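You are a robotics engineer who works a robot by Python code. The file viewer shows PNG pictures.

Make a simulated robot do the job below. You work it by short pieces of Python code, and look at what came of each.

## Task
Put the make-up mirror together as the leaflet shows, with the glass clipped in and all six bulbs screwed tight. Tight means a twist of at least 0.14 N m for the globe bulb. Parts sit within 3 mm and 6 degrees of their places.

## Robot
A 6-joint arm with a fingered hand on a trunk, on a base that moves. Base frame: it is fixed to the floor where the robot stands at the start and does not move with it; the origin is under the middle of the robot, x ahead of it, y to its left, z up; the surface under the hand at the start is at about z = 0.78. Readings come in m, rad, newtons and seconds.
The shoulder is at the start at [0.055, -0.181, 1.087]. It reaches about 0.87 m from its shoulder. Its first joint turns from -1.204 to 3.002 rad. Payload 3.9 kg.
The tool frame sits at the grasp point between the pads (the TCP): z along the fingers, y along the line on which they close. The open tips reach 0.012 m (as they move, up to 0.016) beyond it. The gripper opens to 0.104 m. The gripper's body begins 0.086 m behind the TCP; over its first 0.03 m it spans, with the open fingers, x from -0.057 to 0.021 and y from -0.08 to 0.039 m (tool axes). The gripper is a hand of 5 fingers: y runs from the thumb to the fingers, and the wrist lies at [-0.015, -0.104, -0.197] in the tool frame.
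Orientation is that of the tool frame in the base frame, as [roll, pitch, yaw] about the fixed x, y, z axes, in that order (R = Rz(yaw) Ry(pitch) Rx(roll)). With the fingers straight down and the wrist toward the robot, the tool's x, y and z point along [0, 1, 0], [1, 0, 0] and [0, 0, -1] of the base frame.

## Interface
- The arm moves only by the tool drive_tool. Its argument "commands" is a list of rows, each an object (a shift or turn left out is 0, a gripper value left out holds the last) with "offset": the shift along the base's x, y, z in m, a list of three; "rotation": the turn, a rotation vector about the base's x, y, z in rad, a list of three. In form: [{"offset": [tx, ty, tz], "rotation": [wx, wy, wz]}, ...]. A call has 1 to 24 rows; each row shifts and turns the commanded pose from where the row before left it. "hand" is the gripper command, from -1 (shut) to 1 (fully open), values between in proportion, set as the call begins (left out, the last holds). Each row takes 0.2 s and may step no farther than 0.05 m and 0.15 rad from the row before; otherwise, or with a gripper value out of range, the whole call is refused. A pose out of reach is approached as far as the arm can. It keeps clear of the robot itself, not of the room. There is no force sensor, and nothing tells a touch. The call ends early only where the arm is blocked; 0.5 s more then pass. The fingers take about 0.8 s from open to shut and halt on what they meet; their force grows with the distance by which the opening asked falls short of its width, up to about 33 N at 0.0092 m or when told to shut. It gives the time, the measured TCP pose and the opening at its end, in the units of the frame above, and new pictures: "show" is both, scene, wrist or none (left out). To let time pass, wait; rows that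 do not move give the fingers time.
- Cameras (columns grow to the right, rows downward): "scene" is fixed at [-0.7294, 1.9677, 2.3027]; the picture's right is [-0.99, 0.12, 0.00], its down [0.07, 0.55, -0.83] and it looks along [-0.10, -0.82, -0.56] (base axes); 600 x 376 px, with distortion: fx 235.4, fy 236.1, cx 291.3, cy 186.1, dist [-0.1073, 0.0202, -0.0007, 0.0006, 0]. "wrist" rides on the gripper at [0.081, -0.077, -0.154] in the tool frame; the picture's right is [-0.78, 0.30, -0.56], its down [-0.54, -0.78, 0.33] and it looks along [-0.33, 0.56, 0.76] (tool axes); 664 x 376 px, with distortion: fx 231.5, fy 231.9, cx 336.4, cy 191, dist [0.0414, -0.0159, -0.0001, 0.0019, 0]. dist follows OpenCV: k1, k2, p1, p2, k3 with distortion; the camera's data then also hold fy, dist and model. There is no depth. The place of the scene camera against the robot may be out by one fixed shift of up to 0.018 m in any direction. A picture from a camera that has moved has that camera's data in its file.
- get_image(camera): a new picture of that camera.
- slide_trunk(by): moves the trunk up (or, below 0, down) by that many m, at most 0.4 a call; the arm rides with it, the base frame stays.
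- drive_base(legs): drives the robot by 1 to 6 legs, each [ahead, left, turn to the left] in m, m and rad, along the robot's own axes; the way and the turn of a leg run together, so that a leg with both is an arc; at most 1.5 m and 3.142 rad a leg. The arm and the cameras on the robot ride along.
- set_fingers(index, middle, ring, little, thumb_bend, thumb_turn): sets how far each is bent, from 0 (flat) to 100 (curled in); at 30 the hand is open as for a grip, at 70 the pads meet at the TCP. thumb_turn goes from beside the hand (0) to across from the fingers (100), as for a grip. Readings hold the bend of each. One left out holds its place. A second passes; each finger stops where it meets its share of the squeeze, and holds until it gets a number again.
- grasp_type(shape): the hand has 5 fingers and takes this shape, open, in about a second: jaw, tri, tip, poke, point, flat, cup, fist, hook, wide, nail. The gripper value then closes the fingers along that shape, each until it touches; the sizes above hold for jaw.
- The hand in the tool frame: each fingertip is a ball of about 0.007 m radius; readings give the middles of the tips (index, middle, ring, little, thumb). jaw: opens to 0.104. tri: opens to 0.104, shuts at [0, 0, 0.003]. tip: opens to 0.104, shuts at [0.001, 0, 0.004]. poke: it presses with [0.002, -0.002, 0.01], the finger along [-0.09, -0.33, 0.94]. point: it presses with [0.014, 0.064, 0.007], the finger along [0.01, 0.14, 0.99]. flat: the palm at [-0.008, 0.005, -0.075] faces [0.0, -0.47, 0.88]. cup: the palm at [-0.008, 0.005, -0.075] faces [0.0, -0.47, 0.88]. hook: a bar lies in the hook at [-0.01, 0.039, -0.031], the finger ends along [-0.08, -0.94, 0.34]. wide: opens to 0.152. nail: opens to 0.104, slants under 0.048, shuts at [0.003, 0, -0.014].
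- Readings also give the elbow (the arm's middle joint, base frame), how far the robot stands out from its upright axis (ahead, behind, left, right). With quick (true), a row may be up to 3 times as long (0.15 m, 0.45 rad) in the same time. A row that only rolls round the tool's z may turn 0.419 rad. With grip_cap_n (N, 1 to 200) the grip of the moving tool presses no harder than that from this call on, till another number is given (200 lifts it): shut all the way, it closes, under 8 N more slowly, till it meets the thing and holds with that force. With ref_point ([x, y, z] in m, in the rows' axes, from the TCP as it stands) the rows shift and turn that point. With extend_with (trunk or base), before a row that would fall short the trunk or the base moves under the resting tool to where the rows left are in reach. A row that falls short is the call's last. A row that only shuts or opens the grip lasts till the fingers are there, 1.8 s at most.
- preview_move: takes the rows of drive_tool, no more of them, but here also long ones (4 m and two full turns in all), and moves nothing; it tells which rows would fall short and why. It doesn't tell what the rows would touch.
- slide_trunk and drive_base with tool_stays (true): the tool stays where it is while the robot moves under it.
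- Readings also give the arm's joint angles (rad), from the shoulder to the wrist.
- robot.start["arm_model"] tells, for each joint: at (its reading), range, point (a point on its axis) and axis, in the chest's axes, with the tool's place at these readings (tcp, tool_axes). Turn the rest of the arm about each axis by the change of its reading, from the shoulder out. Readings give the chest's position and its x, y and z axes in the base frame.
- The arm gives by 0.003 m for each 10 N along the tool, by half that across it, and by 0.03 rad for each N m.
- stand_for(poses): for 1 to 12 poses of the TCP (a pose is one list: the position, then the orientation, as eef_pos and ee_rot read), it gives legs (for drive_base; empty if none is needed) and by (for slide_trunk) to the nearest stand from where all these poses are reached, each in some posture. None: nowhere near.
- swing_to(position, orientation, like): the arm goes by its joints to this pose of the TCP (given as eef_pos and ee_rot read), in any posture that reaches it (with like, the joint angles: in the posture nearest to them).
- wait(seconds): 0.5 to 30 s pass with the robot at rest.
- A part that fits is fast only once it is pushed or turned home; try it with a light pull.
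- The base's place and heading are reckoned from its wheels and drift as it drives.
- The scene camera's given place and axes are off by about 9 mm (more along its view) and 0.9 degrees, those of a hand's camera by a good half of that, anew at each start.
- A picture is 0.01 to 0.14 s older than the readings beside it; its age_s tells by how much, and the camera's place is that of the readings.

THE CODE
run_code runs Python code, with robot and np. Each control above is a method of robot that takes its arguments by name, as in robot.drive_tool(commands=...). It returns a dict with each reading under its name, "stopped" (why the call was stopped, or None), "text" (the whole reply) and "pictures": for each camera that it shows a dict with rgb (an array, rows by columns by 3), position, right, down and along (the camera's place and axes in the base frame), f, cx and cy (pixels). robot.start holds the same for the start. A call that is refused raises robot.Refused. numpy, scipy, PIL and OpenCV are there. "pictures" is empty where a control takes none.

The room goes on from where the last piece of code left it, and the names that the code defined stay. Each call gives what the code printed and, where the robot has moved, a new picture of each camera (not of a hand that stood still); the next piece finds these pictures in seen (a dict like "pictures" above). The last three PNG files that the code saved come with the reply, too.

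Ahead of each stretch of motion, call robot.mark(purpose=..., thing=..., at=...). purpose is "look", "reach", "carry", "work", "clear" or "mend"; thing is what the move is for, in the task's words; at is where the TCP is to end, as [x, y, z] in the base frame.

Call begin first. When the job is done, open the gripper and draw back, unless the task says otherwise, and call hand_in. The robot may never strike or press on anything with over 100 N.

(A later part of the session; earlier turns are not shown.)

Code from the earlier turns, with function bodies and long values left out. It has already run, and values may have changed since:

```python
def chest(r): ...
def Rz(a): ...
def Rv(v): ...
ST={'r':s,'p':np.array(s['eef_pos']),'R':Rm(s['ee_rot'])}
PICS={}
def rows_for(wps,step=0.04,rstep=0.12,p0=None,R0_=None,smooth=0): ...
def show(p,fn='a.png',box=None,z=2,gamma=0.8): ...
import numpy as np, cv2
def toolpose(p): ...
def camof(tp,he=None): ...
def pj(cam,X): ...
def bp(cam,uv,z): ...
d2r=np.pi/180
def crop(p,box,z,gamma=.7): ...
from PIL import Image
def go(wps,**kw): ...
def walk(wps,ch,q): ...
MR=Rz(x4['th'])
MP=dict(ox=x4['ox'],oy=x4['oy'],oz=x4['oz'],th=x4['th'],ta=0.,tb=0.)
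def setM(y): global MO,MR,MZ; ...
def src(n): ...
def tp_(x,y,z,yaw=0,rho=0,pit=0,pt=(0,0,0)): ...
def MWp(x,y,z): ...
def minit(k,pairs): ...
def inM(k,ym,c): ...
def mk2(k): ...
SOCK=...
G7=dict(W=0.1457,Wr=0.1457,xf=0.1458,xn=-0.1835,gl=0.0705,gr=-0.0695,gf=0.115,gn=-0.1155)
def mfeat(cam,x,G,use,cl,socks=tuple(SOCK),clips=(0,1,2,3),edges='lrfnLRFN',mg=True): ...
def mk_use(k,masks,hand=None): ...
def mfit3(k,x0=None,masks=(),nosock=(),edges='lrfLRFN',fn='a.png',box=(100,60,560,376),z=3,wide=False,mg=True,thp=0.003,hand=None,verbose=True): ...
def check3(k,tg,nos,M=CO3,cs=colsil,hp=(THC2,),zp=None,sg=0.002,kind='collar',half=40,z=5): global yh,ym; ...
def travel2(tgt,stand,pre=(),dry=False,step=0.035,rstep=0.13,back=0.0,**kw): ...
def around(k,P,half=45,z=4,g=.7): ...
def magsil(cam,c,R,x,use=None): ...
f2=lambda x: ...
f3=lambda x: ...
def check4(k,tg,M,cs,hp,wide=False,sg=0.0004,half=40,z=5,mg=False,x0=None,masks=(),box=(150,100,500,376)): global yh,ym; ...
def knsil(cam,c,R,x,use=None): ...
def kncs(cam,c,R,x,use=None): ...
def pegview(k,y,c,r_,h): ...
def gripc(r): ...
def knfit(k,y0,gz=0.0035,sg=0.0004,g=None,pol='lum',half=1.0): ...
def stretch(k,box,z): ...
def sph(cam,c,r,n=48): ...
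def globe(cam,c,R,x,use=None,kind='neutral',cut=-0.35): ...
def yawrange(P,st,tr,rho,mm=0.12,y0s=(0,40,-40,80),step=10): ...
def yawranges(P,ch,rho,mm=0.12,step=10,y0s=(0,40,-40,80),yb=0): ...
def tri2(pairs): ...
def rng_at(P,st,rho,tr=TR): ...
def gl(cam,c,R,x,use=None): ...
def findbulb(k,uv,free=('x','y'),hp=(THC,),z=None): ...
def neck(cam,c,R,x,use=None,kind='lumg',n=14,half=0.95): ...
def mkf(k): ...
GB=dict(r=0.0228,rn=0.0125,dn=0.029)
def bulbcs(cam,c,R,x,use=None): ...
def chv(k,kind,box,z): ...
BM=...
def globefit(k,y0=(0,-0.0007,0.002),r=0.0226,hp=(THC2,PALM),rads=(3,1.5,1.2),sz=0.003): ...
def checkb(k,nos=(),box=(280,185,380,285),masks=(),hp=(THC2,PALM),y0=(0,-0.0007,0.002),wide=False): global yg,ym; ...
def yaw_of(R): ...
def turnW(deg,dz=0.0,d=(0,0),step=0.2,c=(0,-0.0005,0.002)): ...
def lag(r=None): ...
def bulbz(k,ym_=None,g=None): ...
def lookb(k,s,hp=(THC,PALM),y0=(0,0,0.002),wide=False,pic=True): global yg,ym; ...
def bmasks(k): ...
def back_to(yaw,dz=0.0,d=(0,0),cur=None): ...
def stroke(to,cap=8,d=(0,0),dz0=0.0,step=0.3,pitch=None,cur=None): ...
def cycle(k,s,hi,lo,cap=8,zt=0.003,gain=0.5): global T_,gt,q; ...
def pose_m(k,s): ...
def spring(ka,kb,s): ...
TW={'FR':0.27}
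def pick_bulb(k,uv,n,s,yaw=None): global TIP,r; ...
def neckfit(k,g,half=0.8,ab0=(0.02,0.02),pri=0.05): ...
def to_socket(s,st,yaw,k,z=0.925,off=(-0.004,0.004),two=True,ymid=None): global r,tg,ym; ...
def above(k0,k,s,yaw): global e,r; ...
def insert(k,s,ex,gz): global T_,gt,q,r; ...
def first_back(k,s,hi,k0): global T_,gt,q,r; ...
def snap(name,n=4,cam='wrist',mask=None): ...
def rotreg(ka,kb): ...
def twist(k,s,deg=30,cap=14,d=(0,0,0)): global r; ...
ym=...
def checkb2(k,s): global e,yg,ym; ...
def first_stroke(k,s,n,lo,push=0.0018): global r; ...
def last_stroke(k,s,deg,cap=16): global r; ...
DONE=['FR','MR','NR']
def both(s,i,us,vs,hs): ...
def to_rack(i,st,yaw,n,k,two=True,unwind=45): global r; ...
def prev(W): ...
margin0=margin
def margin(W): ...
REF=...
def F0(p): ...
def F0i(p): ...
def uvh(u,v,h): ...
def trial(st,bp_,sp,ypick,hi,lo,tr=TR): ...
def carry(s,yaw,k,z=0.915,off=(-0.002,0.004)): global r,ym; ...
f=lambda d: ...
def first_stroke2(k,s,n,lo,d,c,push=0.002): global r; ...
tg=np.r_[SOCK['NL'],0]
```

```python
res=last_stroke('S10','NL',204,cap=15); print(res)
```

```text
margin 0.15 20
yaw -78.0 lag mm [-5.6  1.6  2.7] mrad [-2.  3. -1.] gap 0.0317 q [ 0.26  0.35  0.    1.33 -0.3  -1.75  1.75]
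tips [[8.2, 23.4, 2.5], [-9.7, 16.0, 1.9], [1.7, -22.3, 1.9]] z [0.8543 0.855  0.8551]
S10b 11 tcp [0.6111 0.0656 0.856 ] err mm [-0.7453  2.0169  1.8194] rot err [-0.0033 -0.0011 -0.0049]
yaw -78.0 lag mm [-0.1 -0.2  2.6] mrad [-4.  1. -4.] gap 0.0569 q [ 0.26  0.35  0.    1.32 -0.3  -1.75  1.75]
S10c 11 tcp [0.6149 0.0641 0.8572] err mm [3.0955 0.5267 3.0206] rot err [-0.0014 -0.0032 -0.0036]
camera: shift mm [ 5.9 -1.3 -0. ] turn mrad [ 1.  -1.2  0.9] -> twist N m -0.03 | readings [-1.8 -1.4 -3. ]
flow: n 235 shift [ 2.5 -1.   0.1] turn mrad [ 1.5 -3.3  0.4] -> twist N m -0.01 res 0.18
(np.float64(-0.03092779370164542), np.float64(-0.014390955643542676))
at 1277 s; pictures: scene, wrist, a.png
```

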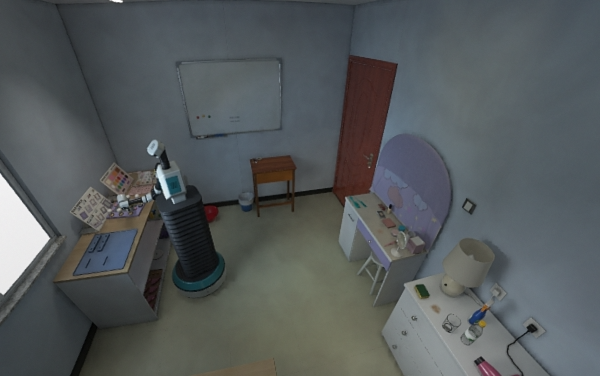

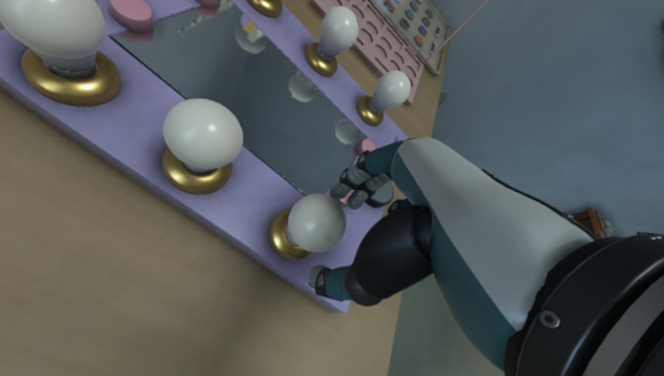

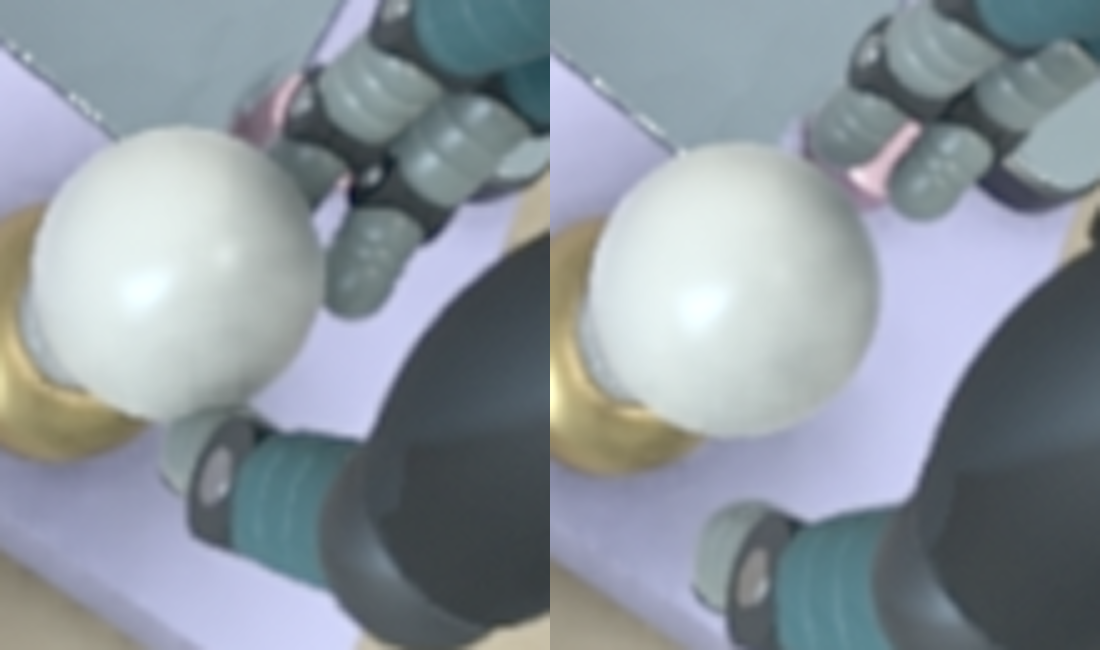

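```python
print(MP)
cam=camof(toolpose(PICS['S10c'])); show(PICS['S10c'],'a.png')
x0=minit('S10c',[((*SOCK['NL'],0.0505),(316,222)),((*SOCK['ML'],0.0505),(204,134)),((*SOCK['NR'],0.0505),(394,88)),((*SOCK['MR'],0.0505),(339,29))]); print(x0)
y2=mfit3('S10c',x0=x0,masks=[BM]+bmasks('S10c'),mg=False,nosock=tuple(DONE)+('NL',),fn='b.png',wide=True,box=(0,0,550,376),z=2)
T2=inM('S10c',y2,[0,0,0])[0]-tg; g=globefit('S10c',(0.014,0.0,0.004),rads=(5,2.5,1.5,1.2),sz=0.0005); print('tcp',T2*1000,g*1000,globefit.q)
```

```text
{'ox': np.float64(0.7225268185952426), 'oy': np.float64(-0.037272775038534975), 'oz': np.float64(0.8014305195519906), 'th': np.float64(0.13046677693296443), 'ta': 0, 'tb': 0}
{'ox': np.float64(0.739062785501216), 'oy': np.float64(-0.03880719437581741), 'oz': np.float64(0.8014305195519906), 'th': np.float64(0.08240840237382474), 'ta': 0, 'tb': 0}
n 99 med 0.121 ox=738.88(0.14) oy=-36.00(0.06) oz=802.03(0.17) th=81.31(0.71) ta=-3.25(1.19) tb=2.00(1.51)
tcp [-17.0702  -4.8816  55.237 ] [16.8408 -2.4705  3.9931] (60, 0.13)
at 1277 s; pictures: a.png, b.png
```

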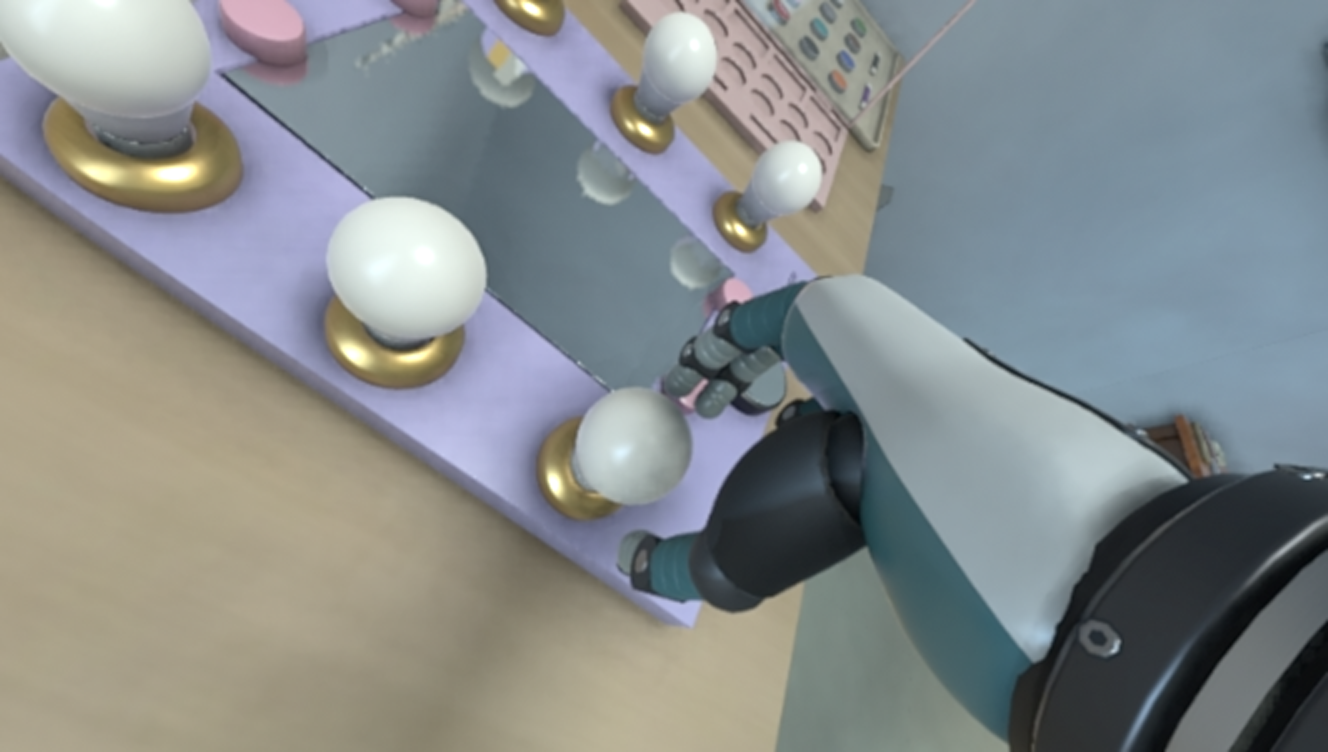

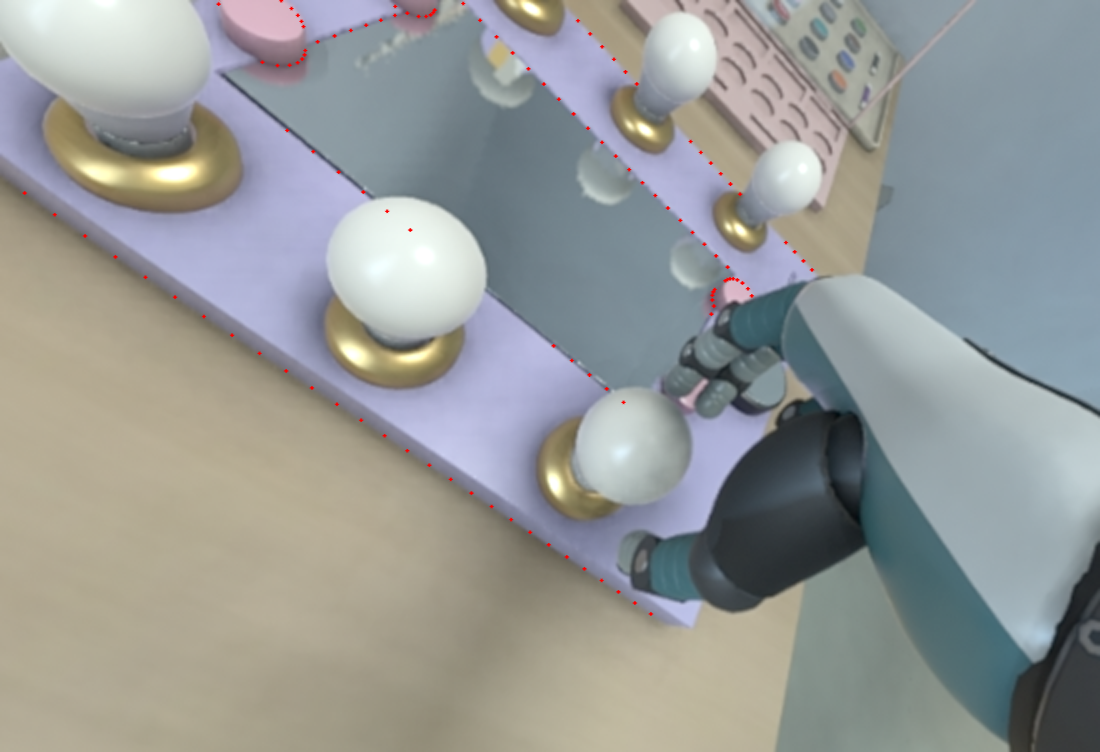

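```python
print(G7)
# body corners, in the map frame in which the leaflet's foot lies at x_m ~0.17
c_=lambda y,x,yy:Rz(REF[2]-0.1114-0.1300)@(np.array([y['ox'],y['oy'],0])+Rz(y['th'])@[x,yy,0]-[0.7245,-0.0355,0])+Rz(-0.1114)@np.array([REF[0]-0.7243,REF[1]+0.0558,0])
print(src('mfeat'))
```

```text
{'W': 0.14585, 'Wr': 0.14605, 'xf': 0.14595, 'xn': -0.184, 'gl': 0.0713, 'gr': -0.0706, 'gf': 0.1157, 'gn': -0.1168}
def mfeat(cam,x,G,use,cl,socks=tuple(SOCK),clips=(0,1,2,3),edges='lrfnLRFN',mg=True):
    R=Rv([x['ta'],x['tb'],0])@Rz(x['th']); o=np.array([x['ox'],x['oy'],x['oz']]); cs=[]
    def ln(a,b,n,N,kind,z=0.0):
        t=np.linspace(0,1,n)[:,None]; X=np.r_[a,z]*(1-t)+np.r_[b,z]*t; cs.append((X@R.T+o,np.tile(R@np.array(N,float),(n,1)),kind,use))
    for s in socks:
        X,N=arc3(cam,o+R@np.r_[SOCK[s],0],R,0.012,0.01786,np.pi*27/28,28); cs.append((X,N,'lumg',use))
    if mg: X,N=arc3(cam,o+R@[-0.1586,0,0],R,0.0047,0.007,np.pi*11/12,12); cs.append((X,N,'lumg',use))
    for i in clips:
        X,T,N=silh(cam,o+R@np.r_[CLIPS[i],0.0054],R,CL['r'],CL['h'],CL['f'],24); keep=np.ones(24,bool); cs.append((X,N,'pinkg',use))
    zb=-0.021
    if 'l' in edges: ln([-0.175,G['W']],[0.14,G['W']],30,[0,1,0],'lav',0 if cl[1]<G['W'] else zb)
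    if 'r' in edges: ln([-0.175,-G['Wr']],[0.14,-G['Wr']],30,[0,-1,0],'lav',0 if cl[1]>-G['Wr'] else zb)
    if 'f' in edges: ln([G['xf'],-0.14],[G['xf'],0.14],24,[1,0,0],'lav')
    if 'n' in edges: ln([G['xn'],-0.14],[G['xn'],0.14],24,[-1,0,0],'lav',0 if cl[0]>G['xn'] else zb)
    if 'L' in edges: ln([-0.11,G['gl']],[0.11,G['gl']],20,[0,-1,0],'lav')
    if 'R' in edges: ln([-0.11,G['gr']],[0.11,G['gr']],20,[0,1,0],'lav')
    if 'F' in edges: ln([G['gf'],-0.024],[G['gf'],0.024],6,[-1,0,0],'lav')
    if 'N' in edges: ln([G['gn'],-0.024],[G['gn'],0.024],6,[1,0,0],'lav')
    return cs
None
at 1277 s; pictures: none, as the robot has not moved
```

```python
yb=mfit3('R10c',x0=dict(MP,ox=0.723,oy=-0.035,th=0.131),masks=[BM]+bmasks('R10c'),mg=False,nosock=tuple(DONE)+('NL',),fn=None)
cam=camof(toolpose(PICS['R10c'])); F=bp(cam,[(2,210),(100,158),(150,133),(200,108),(303,57)],yb['oz']-0.0215); Fm=(F-[yb['ox'],yb['oy'],0])@Rz(yb['th']); print(Fm.round(4))
ya=mfit3('S9e',x0=dict(MP,ox=0.725,oy=-0.035,th=0.131),masks=[BM]+bmasks('S9e'),mg=False,nosock=tuple(DONE)+('NL',),fn=None,wide=True)
for cy in (0.146,-0.146):
    P=np.array([y2['ox'],y2['oy'],0])+Rz(y2['th'])@[0.146,cy,0]; print(((P-[ya['ox'],ya['oy'],0])@Rz(ya['th'])).round(4))
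Image.fromarray(crop(PICS['R10c'],(0,0,400,230),4,.8)).save('a.png')
```

```text
n 114 med 0.066 ox=723.28(0.10) oy=-35.03(0.08) oz=800.38(0.29) th=131.38(0.63) ta=1.93(1.48) tb=-4.05(2.02)
[[ 0.1641  0.2282  0.7789]
 [ 0.1655  0.1702  0.7789]
 [ 0.1663  0.1306  0.7789]
 [ 0.1675  0.0786  0.7789]
 [ 0.1696 -0.1035  0.7789]]
n 114 med 0.268 ox=725.71(0.12) oy=-33.95(0.06) oz=801.07(0.16) th=128.95(0.94) ta=-0.24(1.42) tb=1.72(1.59)
[0.1656 0.1352 0.    ]
[ 0.1517 -0.1565  0.    ]
at 1277 s; pictures: a.png
```

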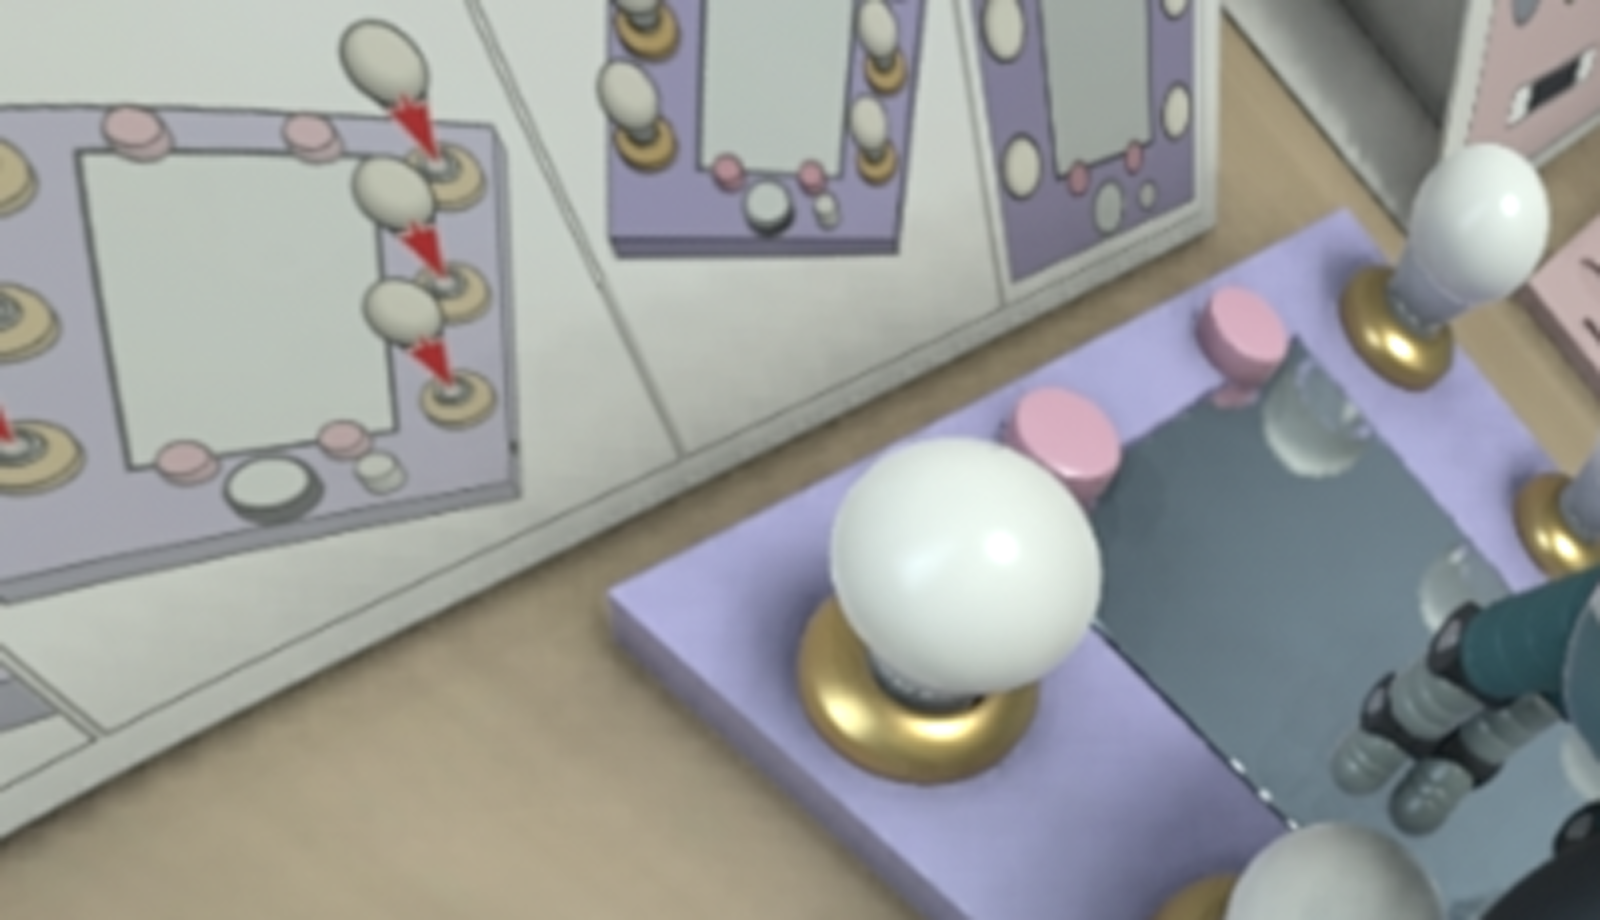

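```python
setM(dict(y2,ta=0,tb=0)); T_=T2.copy()
robot.mark(purpose='mend',thing='globe bulb 6 (grip it anew to tighten it)',at=[round(float(v),3) for v in MWp(*SOCK['NL'],0.054)])
p0,R0=ST['p'].copy(),ST['R'].copy(); dxy=np.array([-T_[0]+0.001,-T_[1]+0.0008,0])
Wa=[(p0+MR@dxy*f+[0,0,-0.0003*f],Rz(a*d2r)@R0,0.05,0.149) for f,a in ((0.3,2),(0.75,8),(1,16))]
ST['p'],ST['R']=Wa[-1][:2]; Wb=turnW(110-yaw_of(ST['R']),0,step=0.38); ST['p'],ST['R']=p0,R0
m=margin(Wa+Wb); print(m)
if m>=0.05:
    r=go(Wa+Wb,hand=0.12,quiet=True); lag(); q,gt,T_=lookb('S11','NL',wide=True); setM(dict(ym,ta=0,tb=0))
```

```text
0.193680359280734
yaw 110.0 lag mm [-0.8  1.7  2.4] mrad [-4.  3. -0.] gap 0.057 q [ 0.57  0.7   0.    0.81  1.19 -1.69 -1.82]
S11 9 tcp [0.6253 0.0713 0.8554] err mm [-3.7184 -0.2788  1.5399] rot err [-0.0046  0.0062 -0.001 ]
n 48 med 0.183 ox=732.81(0.09) oy=-39.23(0.17) oz=801.77(0.64) th=80.34(1.36) ta=2.20(3.07) tb=-1.34(3.47)
S11 globe height 50.48 miss [-0.61  0.35] in hand [ 1.8 -3.7  3.1] (56, 0.14) tcp [ 0.2  4.4 53.5]
at 1281 s; pictures: scene, wrist, a.png
```

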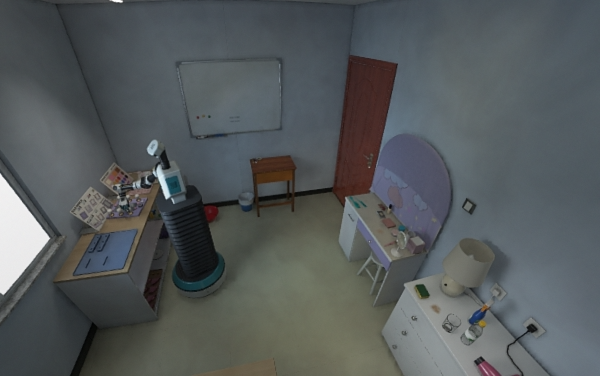

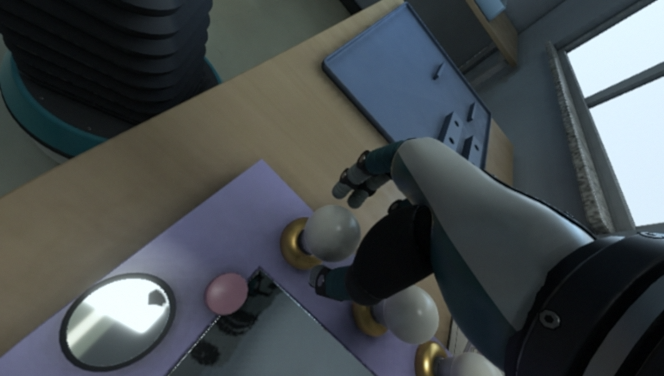

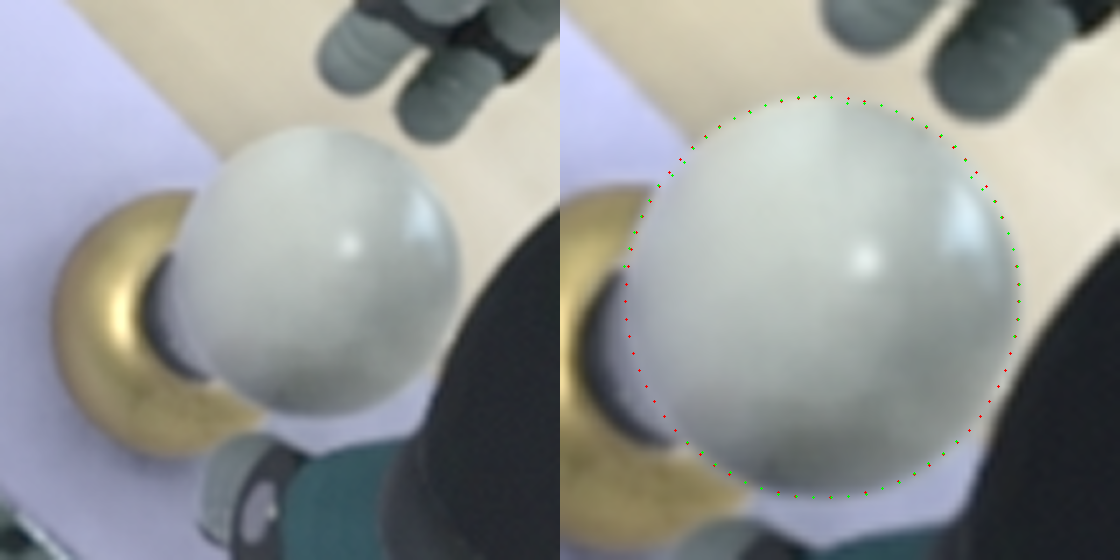

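```python
dd=MR.T@(ST['R']@np.array([0.003,-0.0027,0])); print(dd)
robot.mark(purpose='work',thing='globe bulb 6 (tighten it)',at=[round(float(v),3) for v in ST['p']+MR@dd])
res=twist('S12','NL',30,cap=15,d=(dd[0],dd[1],0)); print(res)
```

```text
[-0.0022 -0.0034  0.    ]
yaw 80.0 lag mm [-1.6  1.4  2.7] mrad [-0.  0.  8.] gap 0.0363 q [ 0.19  0.85  0.    1.24  1.42 -1.27 -1.21]
tips [[9.7, 23.8, 2.5], [-9.2, 26.2, 3.4], [-1.8, -26.5, 2.8]] z [0.854  0.8531 0.8539]
S12b 11 tcp [0.6228 0.0691 0.8559] err mm [-4.5646  1.0609  1.999 ] rot err [-0.0016  0.0043  0.0051]
yaw 80.0 lag mm [-0.1  1.1  2.4] mrad [ 2. -1. -1.] gap 0.0567 q [ 0.2   0.84  0.    1.24  1.41 -1.27 -1.2 ]
S12c 11 tcp [0.6246 0.069  0.8554] err mm [-2.7469  0.9042  1.5611] rot err [ 0.0002  0.0048 -0.003 ]
camera: shift mm [ 1.3 -0.4 -0.8] turn mrad [ 0.1  0.1 -9.1] -> twist N m 0.30 | readings [ 2.8 -1.5 -9. ]
flow: n 65 shift [ 1.3 -0.4 -0.8] turn mrad [ 0.6  0.7 -9.2] -> twist N m 0.31 res 0.09
(np.float64(0.3033964729976549), np.float64(0.3052213878309284))
at 1286 s; pictures: scene, wrist, a.png
```

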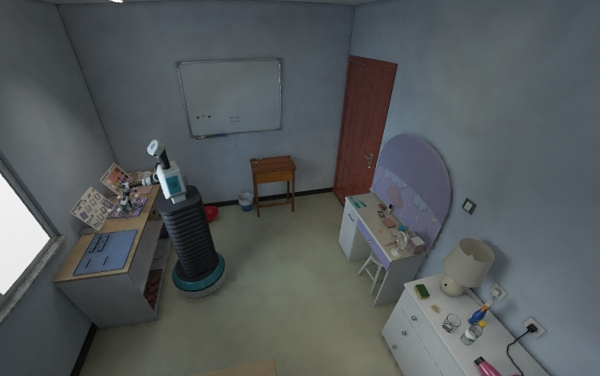

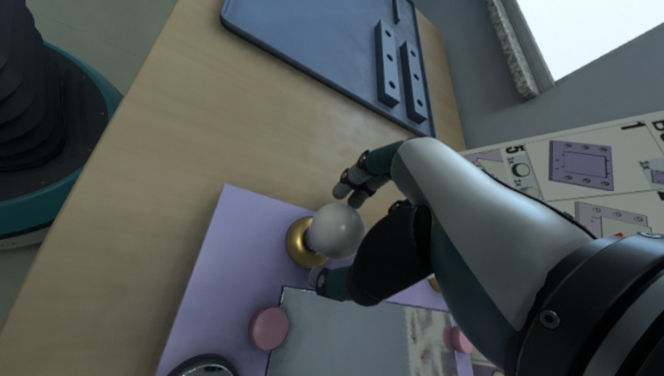

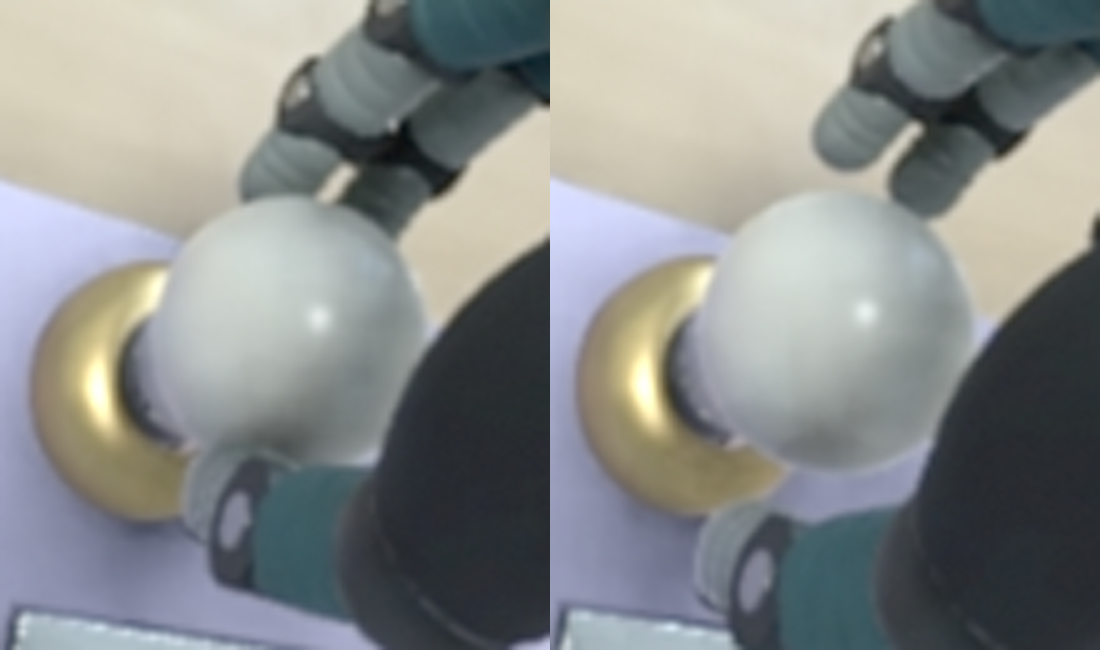

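```python
DONE.append('NL'); TW['NL']=0.30
HM=np.array([(295,185),(335,150),(410,130),(470,150),(664,215),(664,376),(490,376),(420,320),(290,320)])
pts=np.array([MWp(x,y,z) for x in (-0.184,-0.0985,0,0.0985,0.146) for y in (-0.146,0,0.146) for z in (0,0.06)])
best=[]
for x in (0.42,0.47,0.52,0.57):
  for y in (-0.15,-0.1,-0.05,0,0.05,0.1,0.15):
    for z in (1.0,1.05,1.1):
      for yaw in range(-60,81,10):
        P,R=tp_(x,y,z,yaw,-0.3); cam=camof((P,R)); uv=pj(cam,pts)
        if (((pts-cam[0])@cam[1][2])<0.05).any(): continue
        inside=(uv[:,0]>5)&(uv[:,0]<659)&(uv[:,1]>5)&(uv[:,1]<371); occ=np.array([cv2.pointPolygonTest(HM,(float(u),float(v)),False)>0 for u,v in uv])
        best.append(((inside&~occ).sum(),-abs(yaw-80)/200-np.linalg.norm(P-ST['p']),x,y,z,yaw))
best.sort(reverse=True); print(best[:14])
```

```text
[(np.int64(30), np.float64(-0.7838048175580525), 0.57, -0.15, 1.1, -10), (np.int64(30), np.float64(-0.8338048175580526), 0.57, -0.15, 1.1, -20), (np.int64(30), np.float64(-0.8459189012444598), 0.52, -0.15, 1.1, -20), (np.int64(30), np.float64(-0.8959189012444598), 0.52, -0.15, 1.1, -30), (np.int64(30), np.float64(-0.999952660532351), 0.47, 0, 1.1, -60), (np.int64(30), np.float64(-1.0223326273846052), 0.42, 0.05, 1.1, -60), (np.int64(30), np.float64(-1.02340503517985), 0.42, 0.1, 1.1, -60), (np.int64(30), np.float64(-1.032089311605624), 0.42, 0.15, 1.1, -60), (np.int64(29), np.float64(-0.7959189012444599), 0.52, -0.15, 1.1, -10), (np.int64(29), np.float64(-0.8145464528031838), 0.47, -0.15, 1.1, -10), (np.int64(29), np.float64(-0.8645464528031838), 0.47, -0.15, 1.1, -20), (np.int64(29), np.float64(-0.8838048175580526), 0.57, -0.15, 1.1, -30), (np.int64(29), np.float64(-0.887026127109459), 0.47, -0.1, 1.1, -30), (np.int64(29), np.float64(-0.9145464528031838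), 0.47, -0.15, 1.1, -30)]
at 1286 s; pictures: none, as the robot has not moved
```

```python
p0=ST['p'].copy()
for pe,yw in (((0.44,0.1,1.08),-55),((0.46,0.03,1.08),-55),((0.47,0.0,1.1),-58),((0.52,-0.12,1.08),-20)):
    pe=np.array(pe); W=[(p0+[0,0,0.045],tp_(0,0,0,70,-0.3)[1],0.018,0.1),(p0+0.15*(pe-p0)*[1,1,0]+[0,0,0.1],tp_(0,0,0,50,-0.3)[1],0.03,0.14),(pe,tp_(0,0,0,yw,-0.3)[1],0.035,0.145)]
    rows,P,RR=rows_for(W,0.04,0.12,smooth=0); print(pe,yw,margin0(W).round(2),len(rows),robot.preview_move(commands=rows[:24])['text'].split('\n')[0][:200])
```

```text
[0.44 0.1  1.08] -55 -0.71 19 would fall short: row 6, 7, 8, 9, 10, 11, 12, 13, 14, 15, 16, 17, 18, 19 (row 6: the arm can't take that pose from this posture; short by 0.007 m and 0.035 rad; another posture of the arm reaches the 
[0.46 0.03 1.08] -55 -0.86 19 would fall short: row 6, 7, 8, 9, 10, 11, 12, 13, 14, 15, 16, 17, 18, 19 (row 6: the arm can't take that pose from this posture; short by 0.009 m and 0.052 rad; the last pose is in reach with the trun
[0.47 0.   1.1 ] -58 -0.9 19 would fall short: row 6, 7, 8, 9, 10, 11, 12, 13, 14, 15, 16, 17, 18, 19 (row 6: the arm can't take that pose from this posture; short by 0.009 m and 0.052 rad; no clear posture reaches the last pose 
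[ 0.52 -0.12  1.08] -20 -1.35 15 would fall short: row 6, 7, 8, 9, 10, 11, 12, 13, 14, 15 (row 6: the arm can't take that pose from this posture; short by 0.009 m and 0.052 rad; the last pose is in reach with the trunk moved by -0.4
at 1286 s; pictures: scene, wrist
```

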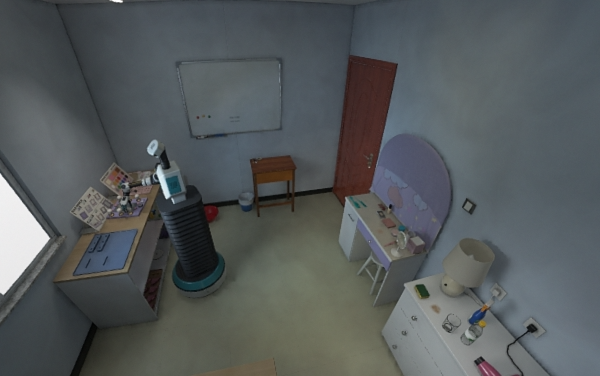

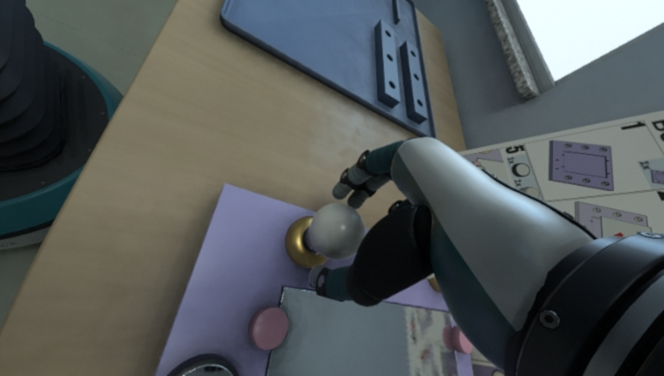

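```python
cand=[]
for x in (0.45,0.5,0.55,0.6):
  for y in (-0.05,0,0.05,0.1,0.15,0.2):
    for z in (0.98,1.02,1.06):
      for yaw in list(range(-80,-19,10))+[110,120,130]:
        P,R=tp_(x,y,z,yaw,-0.3); cam=camof((P,R)); uv=pj(cam,pts)
        inside=(uv[:,0]>5)&(uv[:,0]<659)&(uv[:,1]>5)&(uv[:,1]<371)&(((pts-cam[0])@cam[1][2])>0.05); occ=np.array([cv2.pointPolygonTest(HM,(float(u),float(v)),False)>0 for u,v in uv])
        cand.append((int((inside&~occ).sum()),x,y,z,yaw))
cand.sort(reverse=True); n=0
def Wret(pe,yw,ym_):
    pe=np.array(pe); return [(p0+[0,0,0.045],tp_(0,0,0,80+np.sign(yw-80)*22,-0.3)[1],0.018,0.14),(p0+0.3*(pe-p0)*[1,1,0]+[0,0,0.065],tp_(0,0,0,ym_,-0.3)[1],0.03,0.145),(pe,tp_(0,0,0,yw,-0.3)[1],0.03,0.145)]
for c_ in cand[:60]:
    m=margin0(Wret(c_[1:4],c_[4],0 if c_[4]<0 else 108))
    if m>0.03: print(c_,m.round(2)); n+=1
    if n>10: break
```

```text
at 1286 s; pictures: none, as the robot has not moved
```

```python
print(cand[:12])
for pe,yw,ym_ in (((0.45,0.1,1.02),-60,0),((0.55,0.1,0.98),-60,0),((0.55,0.15,0.98),120,105),((0.55,0.2,0.98),60,60)):
    m,Q=walk([(ST['p'],ST['R'])]+[w[:2] for w in Wret(pe,yw,ym_)],chest(ST['r']),np.array(ST['r']['joint angles'])); print(pe,yw,m.round(2)); print(Q[::4].round(2))
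```

```text
[(30, 0.45, 0.15, 1.06, -60), (29, 0.5, 0.15, 1.06, -80), (29, 0.5, 0.1, 1.06, -70), (29, 0.5, 0.05, 1.06, -70), (29, 0.45, 0.2, 1.06, -60), (29, 0.45, 0.1, 1.06, -60), (28, 0.55, 0.15, 1.06, -80), (28, 0.55, 0.1, 1.06, -80), (28, 0.55, 0, 1.06, -60), (28, 0.5, 0.15, 1.06, -70), (28, 0.5, 0.1, 1.06, -80), (28, 0.5, 0, 1.06, -50)]
(0.45, 0.1, 1.02) -60 [ 0.44  0.5   0.54  0.59  0.62  0.57  0.51  0.46  0.44  0.43  0.46  0.5   0.56  0.56  0.53  0.51  0.45  0.4   0.35  0.31  0.28  0.21  0.1   0.   -0.15 -0.29
 -0.42]
[[ 0.23  0.83  0.    1.19  1.4  -1.28 -1.24]
 [-0.05  1.01  0.    1.55  1.36 -0.96 -0.61]
 [-0.3   1.08  0.    1.79  0.95 -0.74  0.13]
 [-0.4   1.03  0.    1.92  0.5  -0.86  0.77]
 [-0.36  0.89  0.    2.06  0.24 -1.21  1.13]
 [-0.27  0.68  0.    2.23  0.04 -1.69  1.3 ]
 [-0.09  0.37  0.    2.3  -0.31 -2.01  1.28]]
(0.55, 0.1, 0.98) -60 [ 0.44  0.5   0.54  0.59  0.62  0.59  0.53  0.5   0.49  0.49  0.52  0.56  0.62  0.64  0.63  0.61  0.59  0.56  0.55  0.5   0.41  0.33  0.25  0.18  0.11  0.04
 -0.06]
[[ 0.23  0.83  0.    1.19  1.4  -1.28 -1.24]
 [-0.05  1.01  0.    1.55  1.36 -0.96 -0.61]
 [-0.23  1.04  0.    1.74  0.97 -0.79  0.07]
 [-0.27  0.96  0.    1.85  0.55 -0.92  0.64]
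 [-0.2   0.8   0.    1.92  0.26 -1.22  0.97]
 [-0.08  0.61  0.    1.98  0.02 -1.59  1.17]
 [ 0.07  0.43  0.    1.96 -0.22 -1.9   1.31]]
(0.55, 0.15, 0.98) 120 [0.44 0.43 0.42 0.4  0.37 0.37 0.38 0.35 0.31 0.28 0.23]
[[ 0.23  0.83  0.    1.19  1.4  -1.28 -1.24]
 [ 0.43  0.81  0.    1.07  1.37 -1.64 -1.55]
 [ 0.27  0.88  0.    1.51  1.51 -1.69 -1.36]]
(0.55, 0.2, 0.98) 60 [0.44 0.5  0.54 0.59 0.62 0.65 0.65 0.66 0.62 0.54 0.48 0.42]
[[ 0.23  0.83  0.    1.19  1.4  -1.28 -1.24]
 [-0.05  1.01  0.    1.55  1.36 -0.96 -0.61]
 [-0.13  1.02  0.    1.89  1.18 -0.99 -0.28]]
at 1286 s; pictures: none, as the robot has not moved
```

```python
cand=[]
for x in (0.45,0.5,0.55):
  for y in (-0.05,0,0.05,0.1,0.15):
    for z in (0.97,1.0,1.04):
      for yaw in range(-70,-9,10):
        for lean in (0,0.2,0.35):
          P,R=tp_(x,y,z,yaw,-0.3); u=np.array([x-0.05,y-0.1,0]); u/=np.linalg.norm(u); R=Rv(-lean*np.cross([0,0,1],u))@R; cam=camof((P,R)); uv=pj(cam,pts)
          inside=(uv[:,0]>5)&(uv[:,0]<659)&(uv[:,1]>5)&(uv[:,1]<371)&(((pts-cam[0])@cam[1][2])>0.05); occ=np.array([cv2.pointPolygonTest(HM,(float(u),float(v)),False)>0 for u,v in uv])
          cand.append((int((inside&~occ).sum()),x,y,z,yaw,lean,R))
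cand.sort(key=lambda c:-c[0]); n=0; good=[]
for c_ in cand[:150]:
    W=Wret(c_[1:4],c_[4],10); W[-1]=(W[-1][0],c_[6])+W[-1][2:]; m=margin0(W)
    if m>0.08: print(c_[:6],m.round(2)); n+=1; good.append(W)
    if n>8: break
```

```text
(29, 0.45, 0.1, 0.97, -70, 0.35) 0.23
(28, 0.45, 0.15, 0.97, -70, 0.2) 0.08
(27, 0.45, 0.1, 0.97, -60, 0.2) 0.16
(27, 0.45, 0.1, 1.0, -70, 0.35) 0.15
(27, 0.5, 0.1, 0.97, -70, 0.35) 0.2
(26, 0.45, 0.1, 0.97, -60, 0.35) 0.24
(26, 0.45, 0.1, 0.97, -50, 0.2) 0.2
(26, 0.45, 0.1, 1.0, -60, 0.35) 0.17
(26, 0.45, 0.1, 1.0, -50, 0.2) 0.13
at 1286 s; pictures: none, as the robot has not moved
```

```python
W=good[3]; rows,P,RR=rows_for(W,0.04,0.12,smooth=0); t=robot.preview_move(commands=rows[:24])['text'].split('\n')[0][:200]; print(len(rows),t)
if t.startswith('every row'):
    robot.mark(purpose='clear',thing='make-up mirror (finished)',at=[0.45,0.1,1.0])
    r=go(W,hand=0.7,grip_cap_n=200); p=snap('Z1',16); show(p,'a.png')
```

```text
19 every row is in reach
t 1290.8 pos [0.4476, 0.1015, 1.0042] rot [3.023, -0.33, 0.368] gap 0.0874 q [-0.195, 0.052, 0.0, 2.318, -0.801, -1.862, 1.545] stopped None
  err mm [-2.4  1.5  4.2] rad [ 0.001 -0.002 -0.002]
Z1 17 tcp [0.4508 0.1014 1.0032] err mm [0.8228 1.3654 3.2101] rot err [ 0.0066 -0.0036 -0.0007]
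at 1291 s; pictures: scene, wrist, a.png
```

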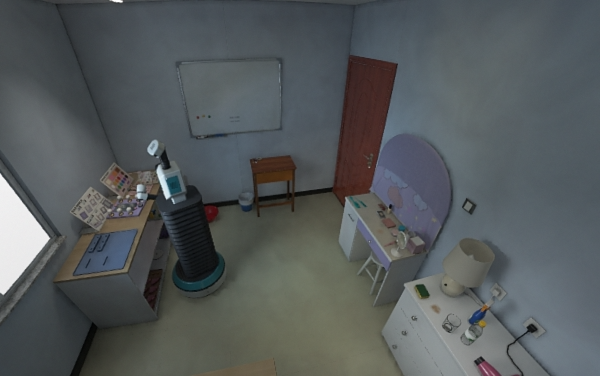

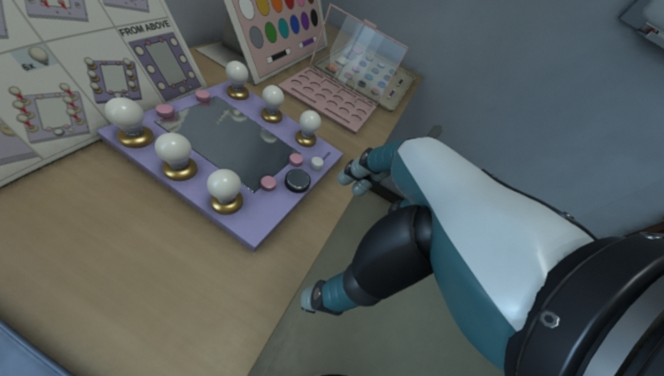

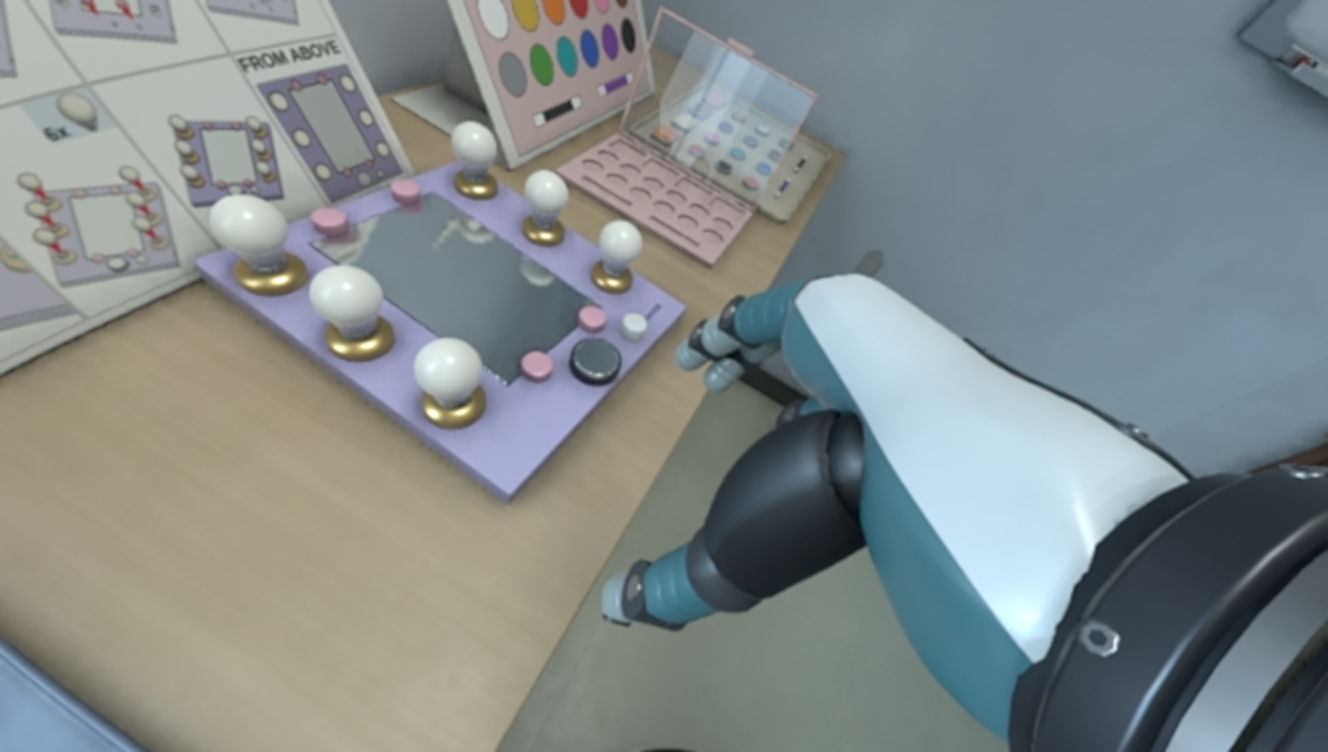

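```python
x0=minit('Z1',[((*SOCK['NL'],0.0505),(224,184)),((*SOCK['ML'],0.0505),(173,147)),((*SOCK['FL'],0.0505),(125,112)),((*SOCK['NR'],0.0505),(310,122)),((*SOCK['MR'],0.0505),(273,96)),((*SOCK['FR'],0.0505),(237,72))]); setM(x0)
yz=mfit3('Z1',x0=x0,masks=bmasks('Z1'),mg=False,nosock=tuple(DONE),edges='lrnLRFN',fn=None,wide=True); setM(dict(yz,ta=0,tb=0))
cam=camof(toolpose(PICS['Z1'])); box=(85,50,355,255); z=5; im=crop(PICS['Z1'],box,z,.8).copy(); Image.fromarray(im).save('a.png')
Rz_=Rv([yz['ta'],yz['tb'],0])@Rz(yz['th']); o=np.array([yz['ox'],yz['oy'],yz['oz']])
print(GB)
for s in SOCK:
    c=o+Rz_@np.r_[SOCK[s],0.0505]
    for u in pj(cam,sph(cam,c,GB['r'] if 'r' in GB else GB['R'],40)[0]): cv2.circle(im,tuple(((u-box[:2]+.5)*z).astype(int)),1,(255,0,0),-1)
for cs in mfeat(cam,yz,G7,lambda uv,X:np.ones(len(uv),bool),Rz(yz['th']).T@(cam[0]-o),socks=(),mg=False):
    for u in pj(cam,cs[0]): cv2.circle(im,tuple(((u-box[:2]+.5)*z).astype(int)),1,(255,0,0),-1)
Image.fromarray(im).save('b.png'); print(TW)
sc=robot.get_image(camera='scene')['pictures']['scene']['rgb']; s0=robot.start['pictures']['scene']['rgb']
Image.fromarray(np.hstack([cv2.resize(a[150:300,45:195],None,fx=5,fy=5,interpolation=cv2.INTER_CUBIC) for a in (s0,sc)])).save('c.png')
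```

```text
n 202 med 0.227 ox=739.53(0.21) oy=-34.44(0.12) oz=800.71(0.26) th=81.42(0.74) ta=1.19(2.01) tb=4.76(1.34)
{'r': 0.0228, 'rn': 0.0125, 'dn': 0.029}
{'FR': 0.27, 'MR': 0.23, 'NR': 0.35, 'FL': 0.36, 'ML': 0.32, 'NL': 0.3}
at 1291 s; pictures: a.png, b.png, c.png
```

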